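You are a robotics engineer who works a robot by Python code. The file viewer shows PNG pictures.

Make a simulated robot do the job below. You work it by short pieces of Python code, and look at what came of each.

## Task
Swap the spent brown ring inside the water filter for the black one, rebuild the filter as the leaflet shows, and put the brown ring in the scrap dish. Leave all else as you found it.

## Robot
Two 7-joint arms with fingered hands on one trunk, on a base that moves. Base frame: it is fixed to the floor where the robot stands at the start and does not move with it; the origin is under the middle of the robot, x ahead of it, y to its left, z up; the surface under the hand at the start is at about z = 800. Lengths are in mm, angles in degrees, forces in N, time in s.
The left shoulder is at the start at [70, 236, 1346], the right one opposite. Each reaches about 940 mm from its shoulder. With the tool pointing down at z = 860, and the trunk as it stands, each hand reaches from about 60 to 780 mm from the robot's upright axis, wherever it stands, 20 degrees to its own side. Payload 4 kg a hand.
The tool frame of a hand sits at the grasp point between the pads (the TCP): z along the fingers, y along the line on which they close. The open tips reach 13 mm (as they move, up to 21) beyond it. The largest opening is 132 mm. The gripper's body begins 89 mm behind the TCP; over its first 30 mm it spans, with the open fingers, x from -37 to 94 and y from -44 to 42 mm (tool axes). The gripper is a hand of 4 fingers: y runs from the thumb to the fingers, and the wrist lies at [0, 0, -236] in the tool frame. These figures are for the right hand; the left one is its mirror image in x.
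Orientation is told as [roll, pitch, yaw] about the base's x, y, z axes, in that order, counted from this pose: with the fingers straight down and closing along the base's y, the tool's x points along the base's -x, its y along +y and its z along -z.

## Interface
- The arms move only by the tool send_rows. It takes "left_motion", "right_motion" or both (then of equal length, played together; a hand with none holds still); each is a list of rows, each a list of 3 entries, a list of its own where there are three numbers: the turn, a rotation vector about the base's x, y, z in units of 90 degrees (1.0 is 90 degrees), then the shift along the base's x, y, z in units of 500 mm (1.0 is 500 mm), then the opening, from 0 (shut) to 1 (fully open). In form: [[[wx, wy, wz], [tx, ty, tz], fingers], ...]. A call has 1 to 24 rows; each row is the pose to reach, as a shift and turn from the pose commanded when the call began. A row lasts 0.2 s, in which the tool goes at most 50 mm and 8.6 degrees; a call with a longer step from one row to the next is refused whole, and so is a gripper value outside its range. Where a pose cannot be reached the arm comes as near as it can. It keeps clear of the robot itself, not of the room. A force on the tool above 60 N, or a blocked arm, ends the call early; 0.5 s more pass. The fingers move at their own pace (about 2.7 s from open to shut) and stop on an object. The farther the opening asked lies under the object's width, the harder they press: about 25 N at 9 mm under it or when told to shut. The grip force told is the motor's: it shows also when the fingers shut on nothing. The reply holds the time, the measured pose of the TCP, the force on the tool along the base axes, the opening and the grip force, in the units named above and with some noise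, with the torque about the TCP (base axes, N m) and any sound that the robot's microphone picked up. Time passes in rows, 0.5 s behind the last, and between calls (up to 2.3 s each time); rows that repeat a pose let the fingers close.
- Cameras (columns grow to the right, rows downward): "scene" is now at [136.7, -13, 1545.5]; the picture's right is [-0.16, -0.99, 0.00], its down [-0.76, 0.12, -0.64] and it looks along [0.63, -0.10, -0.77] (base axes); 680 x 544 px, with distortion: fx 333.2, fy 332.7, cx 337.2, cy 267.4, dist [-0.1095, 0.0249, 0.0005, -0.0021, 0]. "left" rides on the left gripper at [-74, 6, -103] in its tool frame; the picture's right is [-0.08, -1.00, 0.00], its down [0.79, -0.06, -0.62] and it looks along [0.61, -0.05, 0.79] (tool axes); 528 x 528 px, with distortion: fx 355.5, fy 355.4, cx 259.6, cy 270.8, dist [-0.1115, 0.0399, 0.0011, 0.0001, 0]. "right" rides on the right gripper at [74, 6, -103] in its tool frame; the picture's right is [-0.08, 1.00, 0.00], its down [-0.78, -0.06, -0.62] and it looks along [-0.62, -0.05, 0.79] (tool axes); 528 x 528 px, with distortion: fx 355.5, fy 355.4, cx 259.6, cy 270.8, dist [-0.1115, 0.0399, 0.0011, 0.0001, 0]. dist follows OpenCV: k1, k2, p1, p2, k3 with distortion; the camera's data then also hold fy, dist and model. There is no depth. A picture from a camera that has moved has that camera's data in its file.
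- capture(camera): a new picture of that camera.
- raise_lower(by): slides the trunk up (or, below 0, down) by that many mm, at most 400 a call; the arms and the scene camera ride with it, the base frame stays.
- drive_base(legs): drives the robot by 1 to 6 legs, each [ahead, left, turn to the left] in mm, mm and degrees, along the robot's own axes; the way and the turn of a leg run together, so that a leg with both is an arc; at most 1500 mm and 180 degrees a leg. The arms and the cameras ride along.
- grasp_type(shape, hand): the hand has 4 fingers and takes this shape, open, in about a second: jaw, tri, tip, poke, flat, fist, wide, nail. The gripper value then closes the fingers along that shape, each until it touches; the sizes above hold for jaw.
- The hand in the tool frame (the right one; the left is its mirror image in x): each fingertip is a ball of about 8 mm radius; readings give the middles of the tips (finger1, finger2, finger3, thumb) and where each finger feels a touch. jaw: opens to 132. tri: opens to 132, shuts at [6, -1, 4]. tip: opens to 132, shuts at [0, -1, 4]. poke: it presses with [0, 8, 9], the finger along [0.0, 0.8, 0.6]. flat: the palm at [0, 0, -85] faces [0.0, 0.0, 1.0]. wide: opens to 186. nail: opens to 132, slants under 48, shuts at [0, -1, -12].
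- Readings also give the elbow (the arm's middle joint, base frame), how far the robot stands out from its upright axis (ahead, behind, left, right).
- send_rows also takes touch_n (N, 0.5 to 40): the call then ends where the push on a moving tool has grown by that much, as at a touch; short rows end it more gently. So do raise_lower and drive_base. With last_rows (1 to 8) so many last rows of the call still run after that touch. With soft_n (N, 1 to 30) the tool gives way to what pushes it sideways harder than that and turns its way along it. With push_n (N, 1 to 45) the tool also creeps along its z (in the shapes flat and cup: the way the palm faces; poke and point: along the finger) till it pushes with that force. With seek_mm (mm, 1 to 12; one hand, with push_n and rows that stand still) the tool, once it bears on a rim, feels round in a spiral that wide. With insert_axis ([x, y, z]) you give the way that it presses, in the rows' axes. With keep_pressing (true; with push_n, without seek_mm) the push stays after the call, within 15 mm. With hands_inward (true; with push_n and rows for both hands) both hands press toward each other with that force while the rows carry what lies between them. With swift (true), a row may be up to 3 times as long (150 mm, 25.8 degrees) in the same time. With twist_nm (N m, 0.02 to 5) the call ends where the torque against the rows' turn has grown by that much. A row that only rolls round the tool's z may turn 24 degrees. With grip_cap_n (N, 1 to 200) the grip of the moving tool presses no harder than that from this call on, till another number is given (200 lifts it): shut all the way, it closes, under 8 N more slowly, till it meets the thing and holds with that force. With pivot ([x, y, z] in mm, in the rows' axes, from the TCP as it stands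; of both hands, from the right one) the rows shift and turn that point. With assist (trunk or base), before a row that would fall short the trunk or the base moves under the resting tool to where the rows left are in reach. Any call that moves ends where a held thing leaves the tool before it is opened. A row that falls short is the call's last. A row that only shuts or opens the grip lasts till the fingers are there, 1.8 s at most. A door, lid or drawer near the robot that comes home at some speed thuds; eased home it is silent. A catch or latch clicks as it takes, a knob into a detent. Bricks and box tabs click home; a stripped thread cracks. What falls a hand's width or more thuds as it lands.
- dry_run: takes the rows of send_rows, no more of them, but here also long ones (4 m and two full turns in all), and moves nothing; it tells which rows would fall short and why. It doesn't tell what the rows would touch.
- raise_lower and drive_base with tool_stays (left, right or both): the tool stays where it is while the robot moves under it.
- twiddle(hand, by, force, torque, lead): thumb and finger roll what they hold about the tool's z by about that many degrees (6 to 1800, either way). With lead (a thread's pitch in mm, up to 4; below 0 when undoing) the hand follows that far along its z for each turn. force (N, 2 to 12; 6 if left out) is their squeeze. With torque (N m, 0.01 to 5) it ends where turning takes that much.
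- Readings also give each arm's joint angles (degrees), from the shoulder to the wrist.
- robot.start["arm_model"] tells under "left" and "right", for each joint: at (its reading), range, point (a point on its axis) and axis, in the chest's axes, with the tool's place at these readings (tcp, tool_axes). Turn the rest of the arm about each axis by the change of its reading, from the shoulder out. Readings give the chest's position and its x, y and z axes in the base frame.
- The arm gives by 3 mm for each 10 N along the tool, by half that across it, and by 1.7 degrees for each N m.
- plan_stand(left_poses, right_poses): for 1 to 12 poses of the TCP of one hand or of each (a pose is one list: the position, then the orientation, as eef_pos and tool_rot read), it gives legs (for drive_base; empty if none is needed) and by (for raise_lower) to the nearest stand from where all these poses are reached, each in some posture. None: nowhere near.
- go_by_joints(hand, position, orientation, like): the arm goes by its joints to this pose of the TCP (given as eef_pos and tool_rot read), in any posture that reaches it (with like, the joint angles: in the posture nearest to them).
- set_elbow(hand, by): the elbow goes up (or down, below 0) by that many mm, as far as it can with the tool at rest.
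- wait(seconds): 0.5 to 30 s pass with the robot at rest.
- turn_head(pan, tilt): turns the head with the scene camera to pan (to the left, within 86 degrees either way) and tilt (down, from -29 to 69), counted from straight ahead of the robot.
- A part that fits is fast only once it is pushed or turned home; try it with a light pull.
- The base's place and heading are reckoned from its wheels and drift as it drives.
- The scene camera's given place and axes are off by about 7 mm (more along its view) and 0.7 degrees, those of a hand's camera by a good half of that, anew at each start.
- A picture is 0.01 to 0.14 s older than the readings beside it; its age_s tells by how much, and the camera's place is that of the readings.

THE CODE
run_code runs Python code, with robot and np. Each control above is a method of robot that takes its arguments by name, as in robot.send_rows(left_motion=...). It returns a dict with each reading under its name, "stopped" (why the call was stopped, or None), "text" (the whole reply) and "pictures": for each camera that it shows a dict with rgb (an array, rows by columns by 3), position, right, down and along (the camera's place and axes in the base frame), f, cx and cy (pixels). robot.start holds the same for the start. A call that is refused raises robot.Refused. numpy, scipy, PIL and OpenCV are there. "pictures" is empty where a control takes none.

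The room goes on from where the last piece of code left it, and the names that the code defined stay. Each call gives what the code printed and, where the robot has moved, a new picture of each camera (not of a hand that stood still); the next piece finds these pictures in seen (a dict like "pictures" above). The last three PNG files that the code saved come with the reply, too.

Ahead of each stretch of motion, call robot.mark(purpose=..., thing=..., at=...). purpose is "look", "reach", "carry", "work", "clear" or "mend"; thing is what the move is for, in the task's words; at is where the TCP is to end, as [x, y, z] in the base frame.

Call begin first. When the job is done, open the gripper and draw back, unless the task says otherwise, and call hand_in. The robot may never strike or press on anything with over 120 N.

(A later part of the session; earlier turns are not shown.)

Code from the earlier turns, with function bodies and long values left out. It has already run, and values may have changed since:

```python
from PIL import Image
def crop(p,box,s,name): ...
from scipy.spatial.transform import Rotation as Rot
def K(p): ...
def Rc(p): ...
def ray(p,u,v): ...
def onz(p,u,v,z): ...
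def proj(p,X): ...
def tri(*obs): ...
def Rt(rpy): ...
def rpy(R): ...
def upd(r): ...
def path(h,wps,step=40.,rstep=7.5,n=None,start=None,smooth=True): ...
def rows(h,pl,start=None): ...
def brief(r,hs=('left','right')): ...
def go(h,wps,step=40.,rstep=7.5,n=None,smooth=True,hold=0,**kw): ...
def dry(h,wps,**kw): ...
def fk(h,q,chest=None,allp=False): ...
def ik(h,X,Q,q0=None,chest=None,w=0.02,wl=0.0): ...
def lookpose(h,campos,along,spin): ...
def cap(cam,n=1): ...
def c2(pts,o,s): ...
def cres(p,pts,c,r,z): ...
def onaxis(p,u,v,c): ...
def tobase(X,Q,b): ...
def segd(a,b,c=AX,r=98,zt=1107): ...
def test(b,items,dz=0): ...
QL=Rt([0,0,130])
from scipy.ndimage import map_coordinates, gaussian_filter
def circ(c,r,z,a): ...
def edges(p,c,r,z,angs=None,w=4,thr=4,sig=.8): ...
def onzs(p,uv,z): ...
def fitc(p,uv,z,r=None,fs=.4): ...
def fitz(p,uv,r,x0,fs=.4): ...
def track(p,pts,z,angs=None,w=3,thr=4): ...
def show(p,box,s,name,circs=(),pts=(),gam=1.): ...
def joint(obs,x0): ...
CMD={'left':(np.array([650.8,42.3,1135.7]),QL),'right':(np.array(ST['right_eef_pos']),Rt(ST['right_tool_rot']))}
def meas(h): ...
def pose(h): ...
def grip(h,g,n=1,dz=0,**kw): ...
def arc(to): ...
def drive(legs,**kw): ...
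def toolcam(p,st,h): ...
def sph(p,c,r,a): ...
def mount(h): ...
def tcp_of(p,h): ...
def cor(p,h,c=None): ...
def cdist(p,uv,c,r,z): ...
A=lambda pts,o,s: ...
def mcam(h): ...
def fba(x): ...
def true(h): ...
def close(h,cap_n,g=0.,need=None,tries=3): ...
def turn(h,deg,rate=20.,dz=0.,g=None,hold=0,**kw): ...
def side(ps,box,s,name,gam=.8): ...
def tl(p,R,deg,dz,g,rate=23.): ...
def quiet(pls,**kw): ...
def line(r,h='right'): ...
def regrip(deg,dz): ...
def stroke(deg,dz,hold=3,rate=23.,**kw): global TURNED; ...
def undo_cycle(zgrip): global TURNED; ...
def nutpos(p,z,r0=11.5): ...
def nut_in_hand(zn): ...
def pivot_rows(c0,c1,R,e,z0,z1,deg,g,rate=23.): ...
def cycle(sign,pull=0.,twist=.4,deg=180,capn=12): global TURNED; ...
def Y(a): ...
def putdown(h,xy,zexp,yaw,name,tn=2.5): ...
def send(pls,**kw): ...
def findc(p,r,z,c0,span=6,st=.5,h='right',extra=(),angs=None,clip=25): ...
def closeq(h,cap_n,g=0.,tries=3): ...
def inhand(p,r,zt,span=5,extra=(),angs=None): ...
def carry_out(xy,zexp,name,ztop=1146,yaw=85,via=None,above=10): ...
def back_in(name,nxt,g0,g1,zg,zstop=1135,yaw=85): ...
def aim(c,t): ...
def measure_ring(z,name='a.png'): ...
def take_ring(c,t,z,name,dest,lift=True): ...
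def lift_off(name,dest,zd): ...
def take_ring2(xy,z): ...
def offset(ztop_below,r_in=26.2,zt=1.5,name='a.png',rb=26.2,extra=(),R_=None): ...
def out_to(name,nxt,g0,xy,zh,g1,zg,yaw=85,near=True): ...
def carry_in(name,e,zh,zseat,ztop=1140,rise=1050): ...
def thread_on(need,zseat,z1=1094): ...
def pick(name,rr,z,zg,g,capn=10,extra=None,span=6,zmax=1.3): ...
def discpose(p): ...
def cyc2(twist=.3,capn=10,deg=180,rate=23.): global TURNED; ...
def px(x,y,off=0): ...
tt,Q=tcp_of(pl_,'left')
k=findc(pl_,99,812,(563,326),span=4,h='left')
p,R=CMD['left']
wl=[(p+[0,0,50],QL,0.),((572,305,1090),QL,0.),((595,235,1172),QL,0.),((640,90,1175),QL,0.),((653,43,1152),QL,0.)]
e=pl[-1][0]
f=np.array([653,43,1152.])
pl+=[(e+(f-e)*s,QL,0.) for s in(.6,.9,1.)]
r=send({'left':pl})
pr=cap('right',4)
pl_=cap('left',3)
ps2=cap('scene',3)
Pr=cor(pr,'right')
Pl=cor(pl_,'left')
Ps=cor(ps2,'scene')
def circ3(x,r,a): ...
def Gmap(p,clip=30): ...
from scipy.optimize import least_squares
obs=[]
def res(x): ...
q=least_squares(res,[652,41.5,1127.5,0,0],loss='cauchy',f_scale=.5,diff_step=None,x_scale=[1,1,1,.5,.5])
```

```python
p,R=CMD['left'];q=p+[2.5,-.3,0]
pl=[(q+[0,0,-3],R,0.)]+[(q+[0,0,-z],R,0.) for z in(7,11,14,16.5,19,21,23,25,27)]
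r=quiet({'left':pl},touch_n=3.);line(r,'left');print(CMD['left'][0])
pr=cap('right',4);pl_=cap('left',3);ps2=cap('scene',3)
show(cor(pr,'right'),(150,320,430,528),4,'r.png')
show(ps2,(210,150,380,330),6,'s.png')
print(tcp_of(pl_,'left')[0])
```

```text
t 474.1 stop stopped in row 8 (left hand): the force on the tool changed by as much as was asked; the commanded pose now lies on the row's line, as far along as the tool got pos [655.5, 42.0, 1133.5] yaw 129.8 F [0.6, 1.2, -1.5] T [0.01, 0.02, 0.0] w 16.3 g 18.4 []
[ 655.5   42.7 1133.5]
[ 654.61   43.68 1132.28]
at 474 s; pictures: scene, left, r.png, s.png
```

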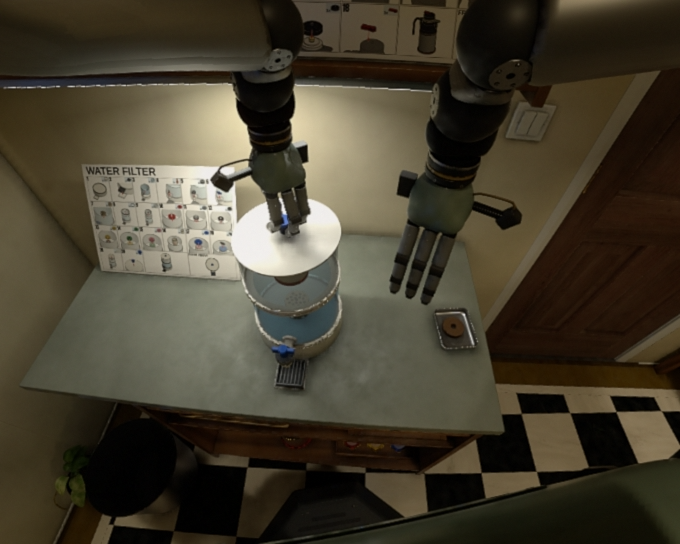

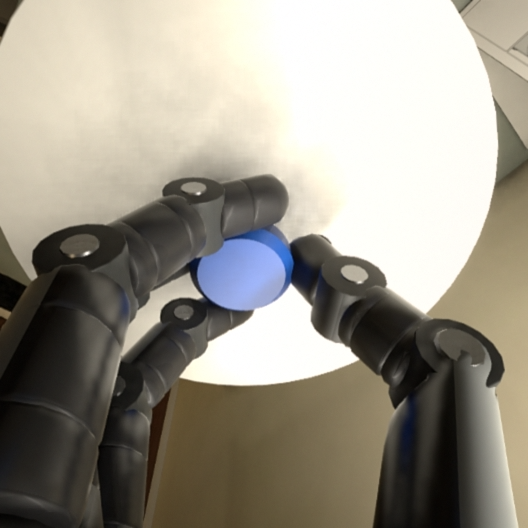

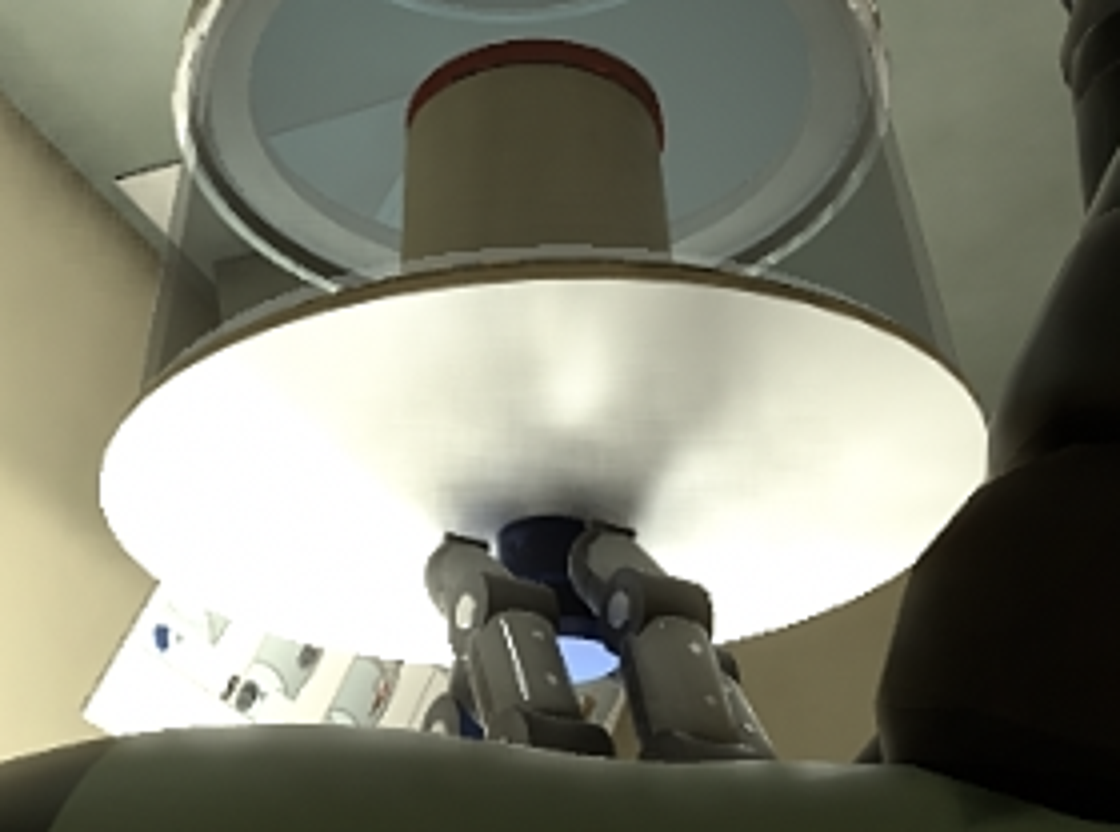

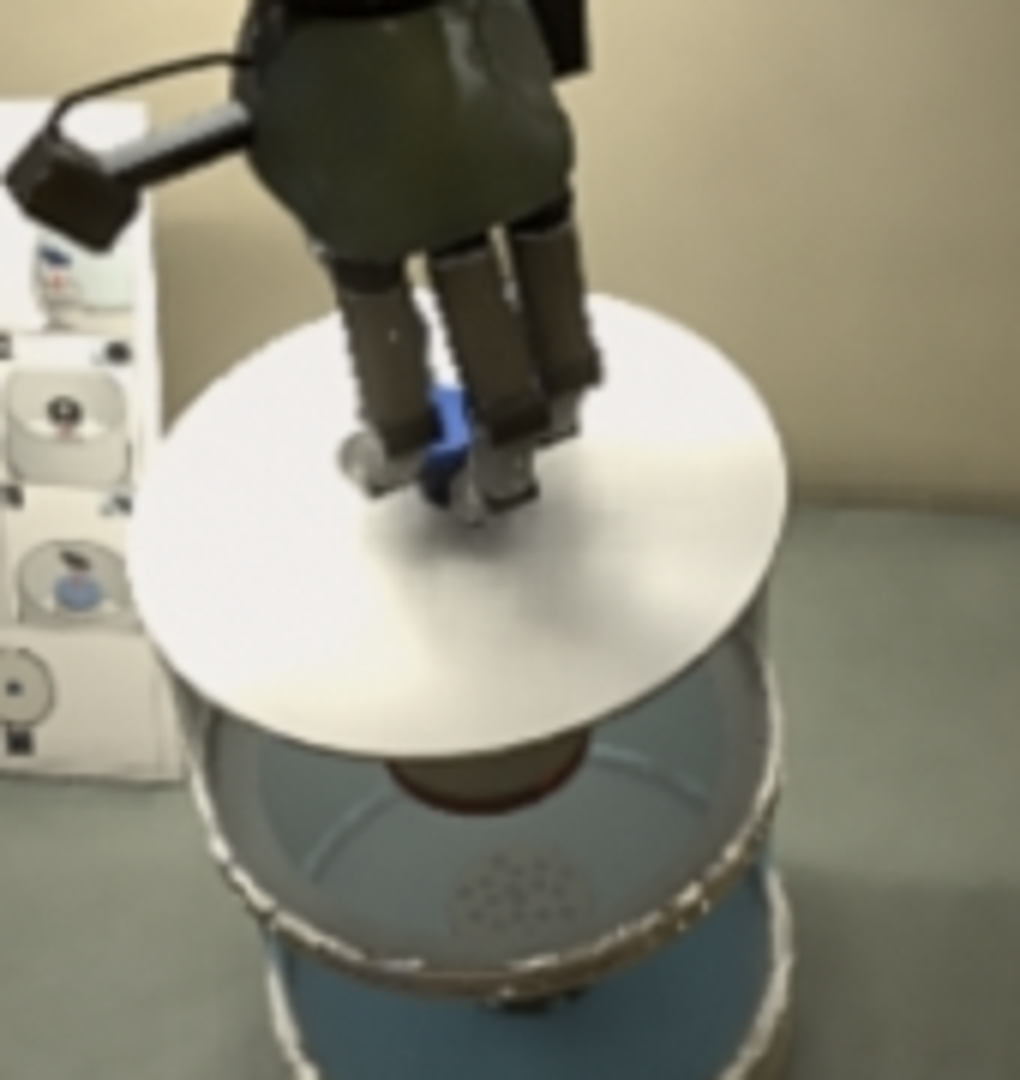

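```python
def lidfit(pr,ps2,pl_,x0):
    Pr=cor(pr,'right');Pl=cor(pl_,'left');Ps=cor(ps2,'scene');x=np.array(x0,float)
    for w in(6,3):
        obs=[]
        for P,angs in((Pr,np.arange(0,360,4)),(Ps,np.r_[np.arange(-20,-230,-4)]),(Pl,np.arange(0,360,4))):
            a=np.radians(angs);uv=proj(P,circ3(x,99,a));t=proj(P,circ3(x,99,a+.01))-uv;nn=np.stack([t[:,1],-t[:,0]],1);nn/=np.linalg.norm(nn,axis=1)[:,None]
            c=proj(P,x[None,:3])[0];nn*=np.sign(((uv-c)*nn).sum(1))[:,None]
            im=gaussian_filter(P['rgb'].astype(float).mean(2),.7);s=np.arange(-w,w+.01,.25)*(1.6 if P is Pl else 1);out=[]
            for q,n_ in zip(uv,nn):
                if not(12<q[0]<im.shape[1]-12 and 12<q[1]<im.shape[0]-12): continue
                xy=q[None]+s[:,None]*n_[None];v=map_coordinates(im,[xy[:,1],xy[:,0]],order=1);g=-np.gradient(v,s);i=g.argmax()
                if g[i]>12 and 0<i<len(s)-1 and v[-1]>45 and v[0]>150: out.append(xy[i])
            obs.append((P,np.array(out)))
        def res(x):
            X=circ3(x,99,np.radians(np.arange(0,360,.1)))
            return np.concatenate([np.linalg.norm(uv[:,None]-proj(P,X)[None],axis=2).min(1)*(1 if P is not Ps else .5) for P,uv in obs])
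        q=least_squares(res,x,loss='cauchy',f_scale=.5,diff_step=None);x=q.x
    print(x,np.median(q.fun),[len(o[1]) for o in obs]);return x,obs
x,obs=lidfit(pr,ps2,pl_,[654,41.5,1109.5,-1,-1])
X=circ3(x,99,np.radians(np.arange(0,360,30)));print(X)
show(obs[0][0],(150,320,430,528),4,'r.png',pts=proj(obs[0][0],circ3(x,99,np.radians(np.arange(0,360,10)))),circs=[(652,41,96,1101.4)])
show(obs[2][0],(0,0,528,528),2,'l.png',pts=proj(obs[2][0],circ3(x,99,np.radians(np.arange(0,360,10)))))
print(findc(pr,96,1101.4,(652,41),span=5,angs=np.arange(-140,-70,3)))
```

```text
[ 655.49   40.78 1108.8    -2.44   -0.71] 0.49512354979700923 [63, 53, 35]
[[ 754.48   40.81 1110.04]
 [ 741.23   90.26 1107.76]
 [ 705.01  126.45 1105.77]
 [ 655.51  139.69 1104.59]
 [ 606.01  126.43 1104.53]
 [ 569.77   90.22 1105.63]
 [ 556.5    40.76 1107.57]
 [ 569.74   -8.69 1109.84]
 [ 605.97  -44.89 1111.84]
 [ 655.46  -58.13 1113.02]
 [ 704.96  -44.86 1113.08]
 [ 741.2    -8.65 1111.98]]
(array([654.5 ,  43.88]), np.float64(21.4))
at 474 s; pictures: r.png, l.png
```

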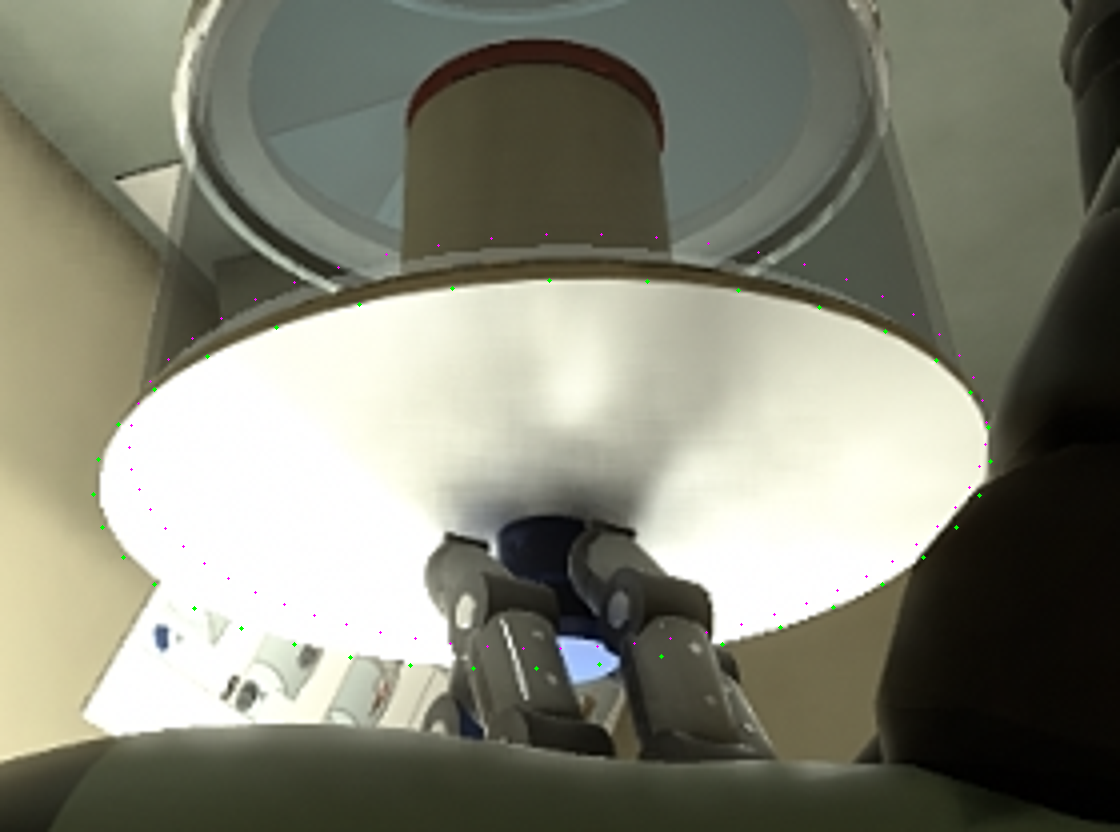

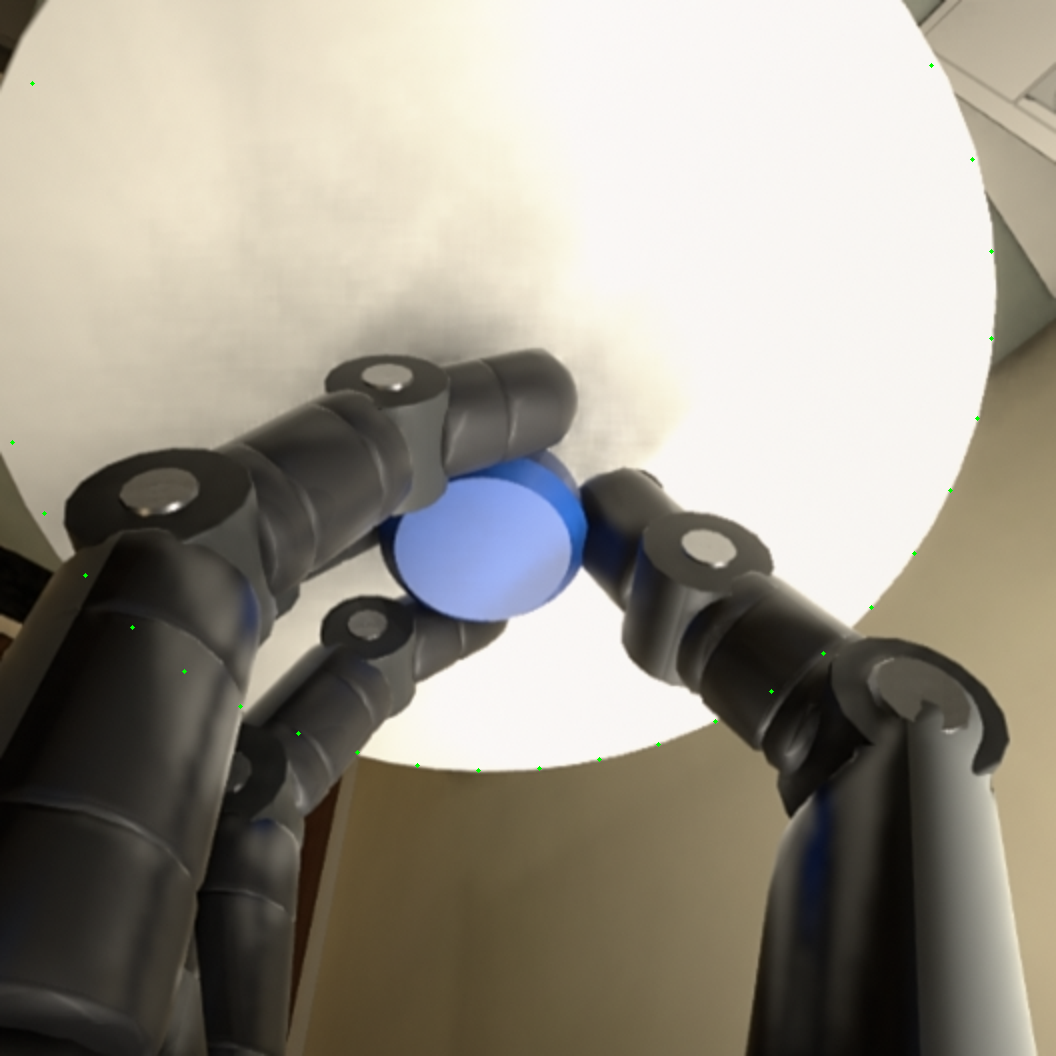

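```python
p,R=CMD['left'];q=p+[-2.,2.6,0]
pl=[(p+[-1,1.3,.3],R,0.),(q+[0,0,.3],R,0.),(q+[0,0,0],R,0.)]+[(q+[0,0,-z],R,0.) for z in(1.5,3,4.5,6,7.5)]
r=quiet({'left':pl},touch_n=4.);line(r,'left');print(CMD['left'][0])
pr=cap('right',4);pl_=cap('left',3);ps2=cap('scene',3)
x,obs=lidfit(pr,ps2,pl_,[653.5,43,1106.5,-1,-.3])
show(obs[0][0],(150,320,430,528),4,'r.png',pts=proj(obs[0][0],circ3(x,99,np.radians(np.arange(0,360,10)))))
print(tcp_of(pl_,'left')[0])
```

```text
t 476.4 stop stopped in row 8 (left hand): the force on the tool changed by as much as was asked; the commanded pose now lies on the row's line, as far along as the tool got pos [653.5, 45.0, 1129.4] yaw 129.8 F [1.2, -0.7, -0.3] T [0.12, -0.05, 0.04] w 16.0 g 17.8 []
[ 653.5    45.3  1129.38]
[ 653.91   43.12 1104.89   -0.34    0.02] 0.49554197308529524 [67, 52, 36]
[ 653.57   44.65 1127.96]
at 476 s; pictures: scene, left, r.png
```

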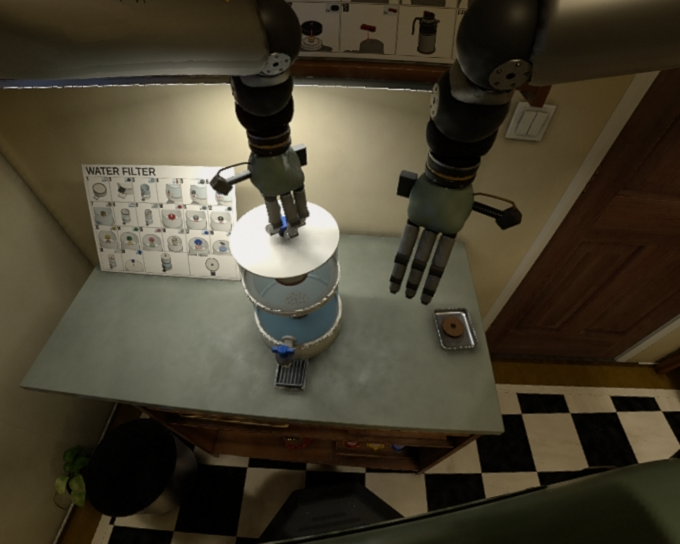

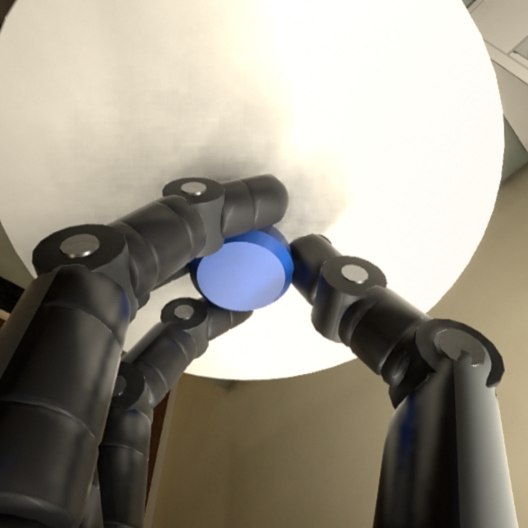

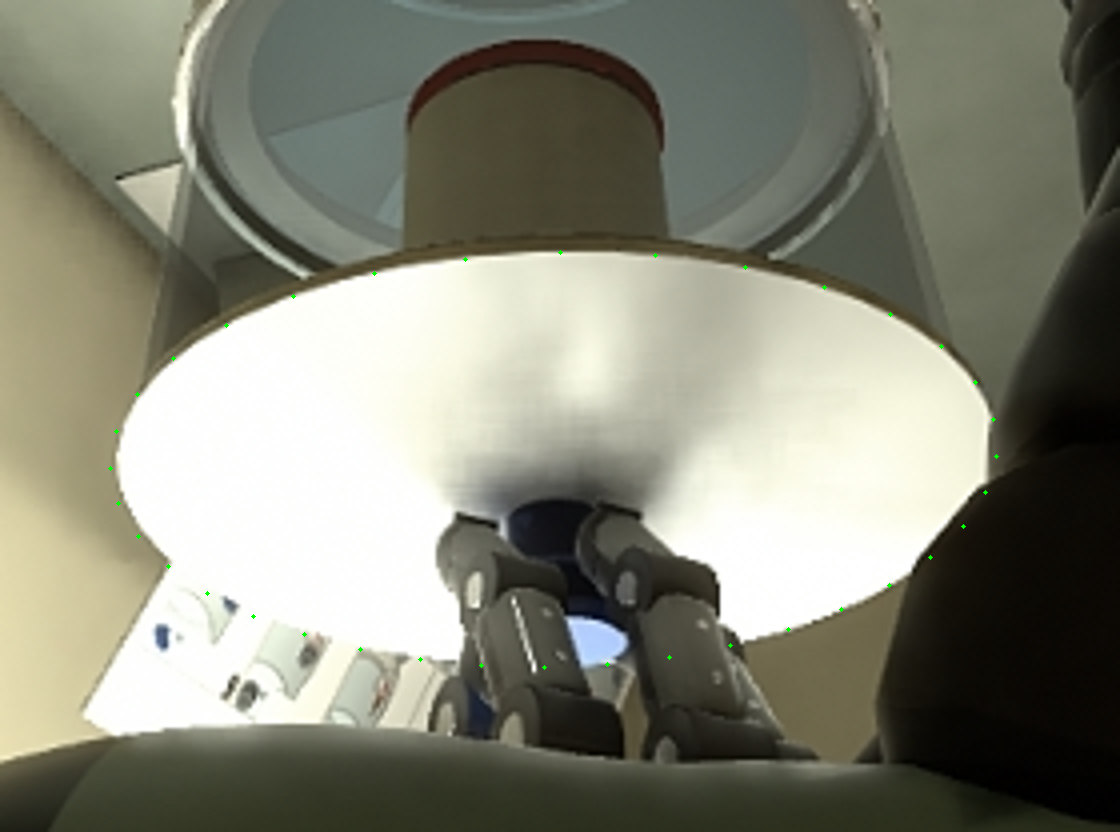

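```python
p,R=CMD['left']
robot.mark(purpose='clear',thing='lid',at=[545,240,1180])
r=quiet({'left':[(p,R,.45)]*2});line(r,'left')
wl=[(p+[0,0,45],QL,.55),((610,130,1190),Y(122.),.7),((545,240,1180),Y(115.),.8)]
r=go('left',wl,step=35.)
pr=cap('right',4);pl_=cap('left',3);ps2=cap('scene',4)
Image.fromarray(pr['rgb']).resize((1056,1056),Image.BICUBIC).save('r.png')
Image.fromarray(pl_['rgb']).resize((1056,1056),Image.BICUBIC).save('l.png')
Image.fromarray(ps2['rgb']).resize((1360,1088),Image.BICUBIC).save('s.png')
x,obs=lidfit(pr,ps2,pl_,[653.5,43,1105,0,0])
```

```text
t 478.6 stop None pos [653.1, 45.1, 1129.1] yaw 129.8 F [1.04, -0.1, -0.07] T [0.02, 0.02, 0.02] w 61.7 g 0.0 []
t 481.8 stopped None
left eef_pos=[545.7, 239.7, 1178.4] tool_rot=[0.4, 0.0, 115.0] ft_force=[-0.2, -0.5, 0.5] torque=[0.01, 0.01, 0.02] gripper_width=103.6 grip_force=0.1 joint angles=[137.0, 33.5, -130.1, 102.9, -71.6, 34.6, -19.8] elbow=[272.8, 341.0, 1538.4]
left joints allow a turn about the tool's z of: [150.0, -190.0] | chest position: [106.8, -128.5, 1330.5]
[ 654.14   42.05 1105.41   -0.09   -0.06] 0.2609312379144659 [80, 53, 64]
at 482 s; pictures: scene, left, r.png, l.png, s.png
```

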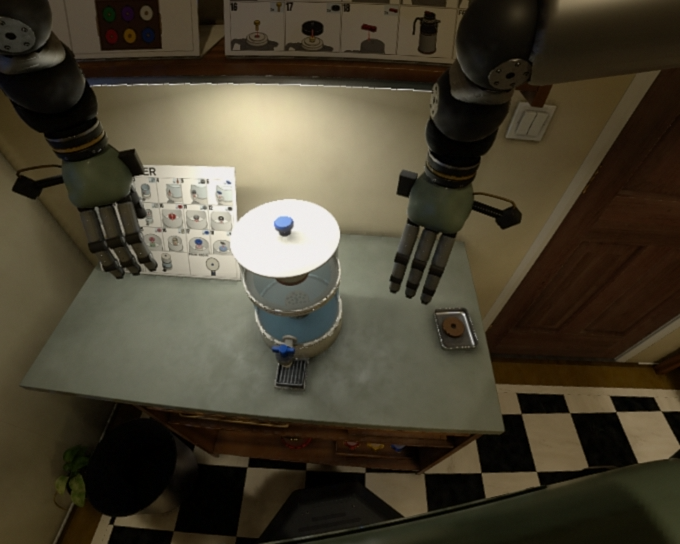

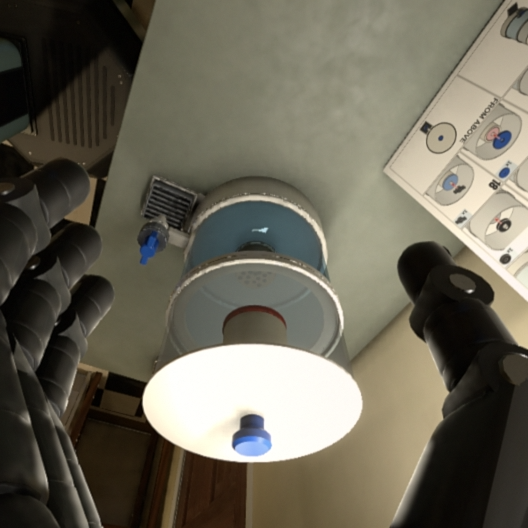

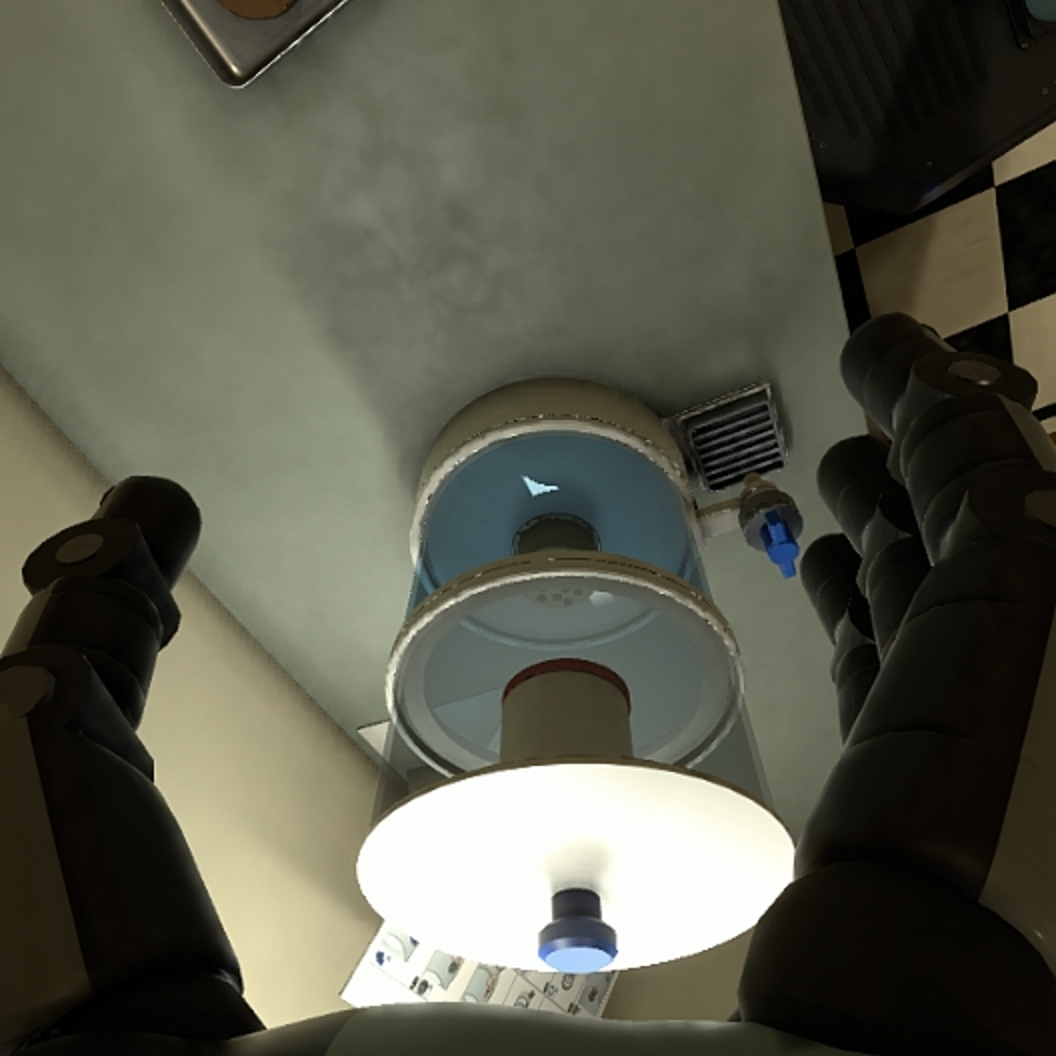

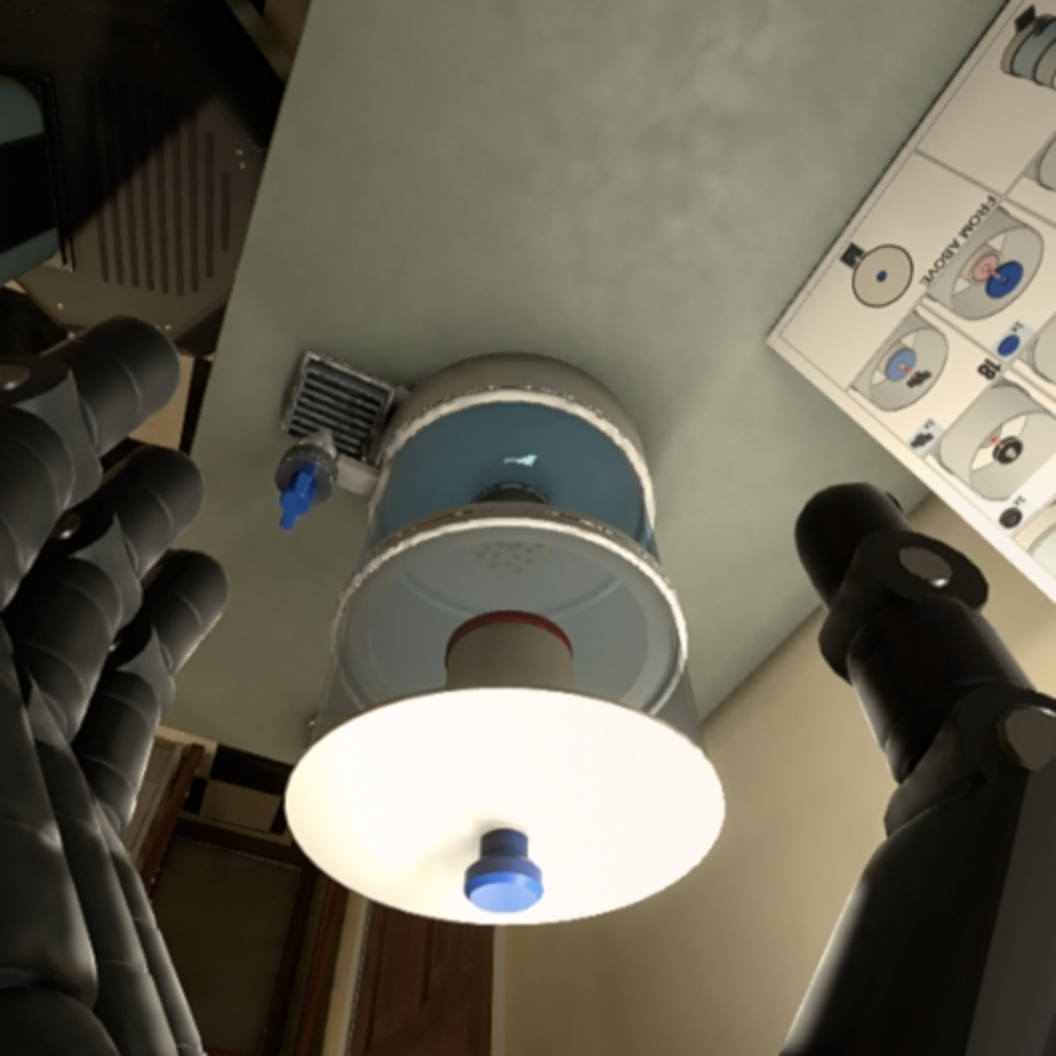

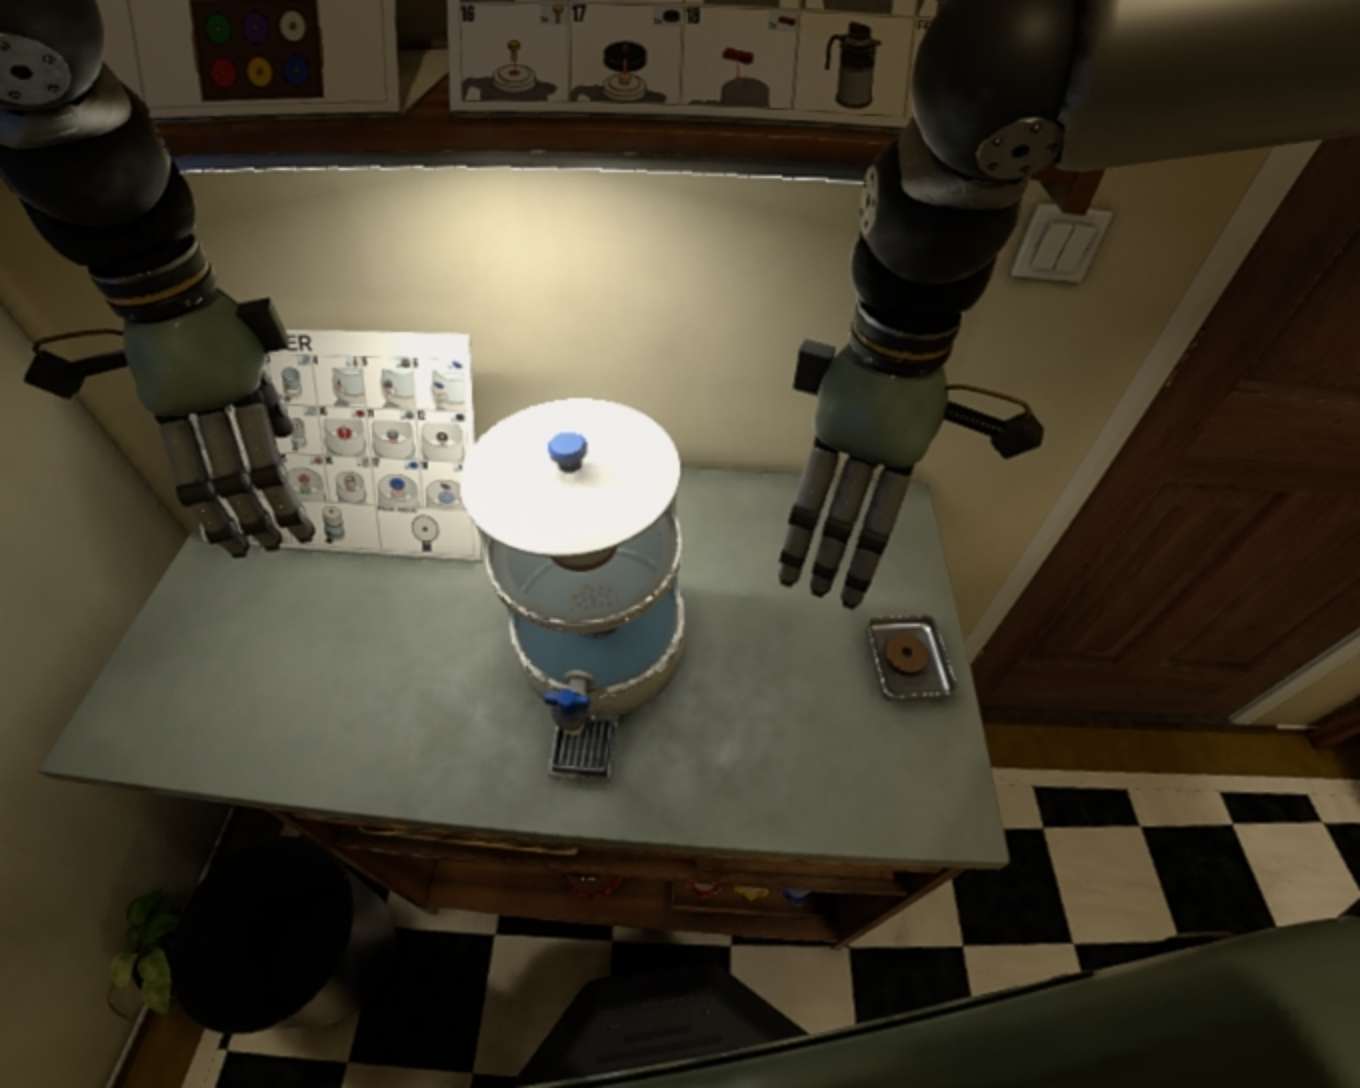

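Request:
hand_in()

```text
Handed in.
```

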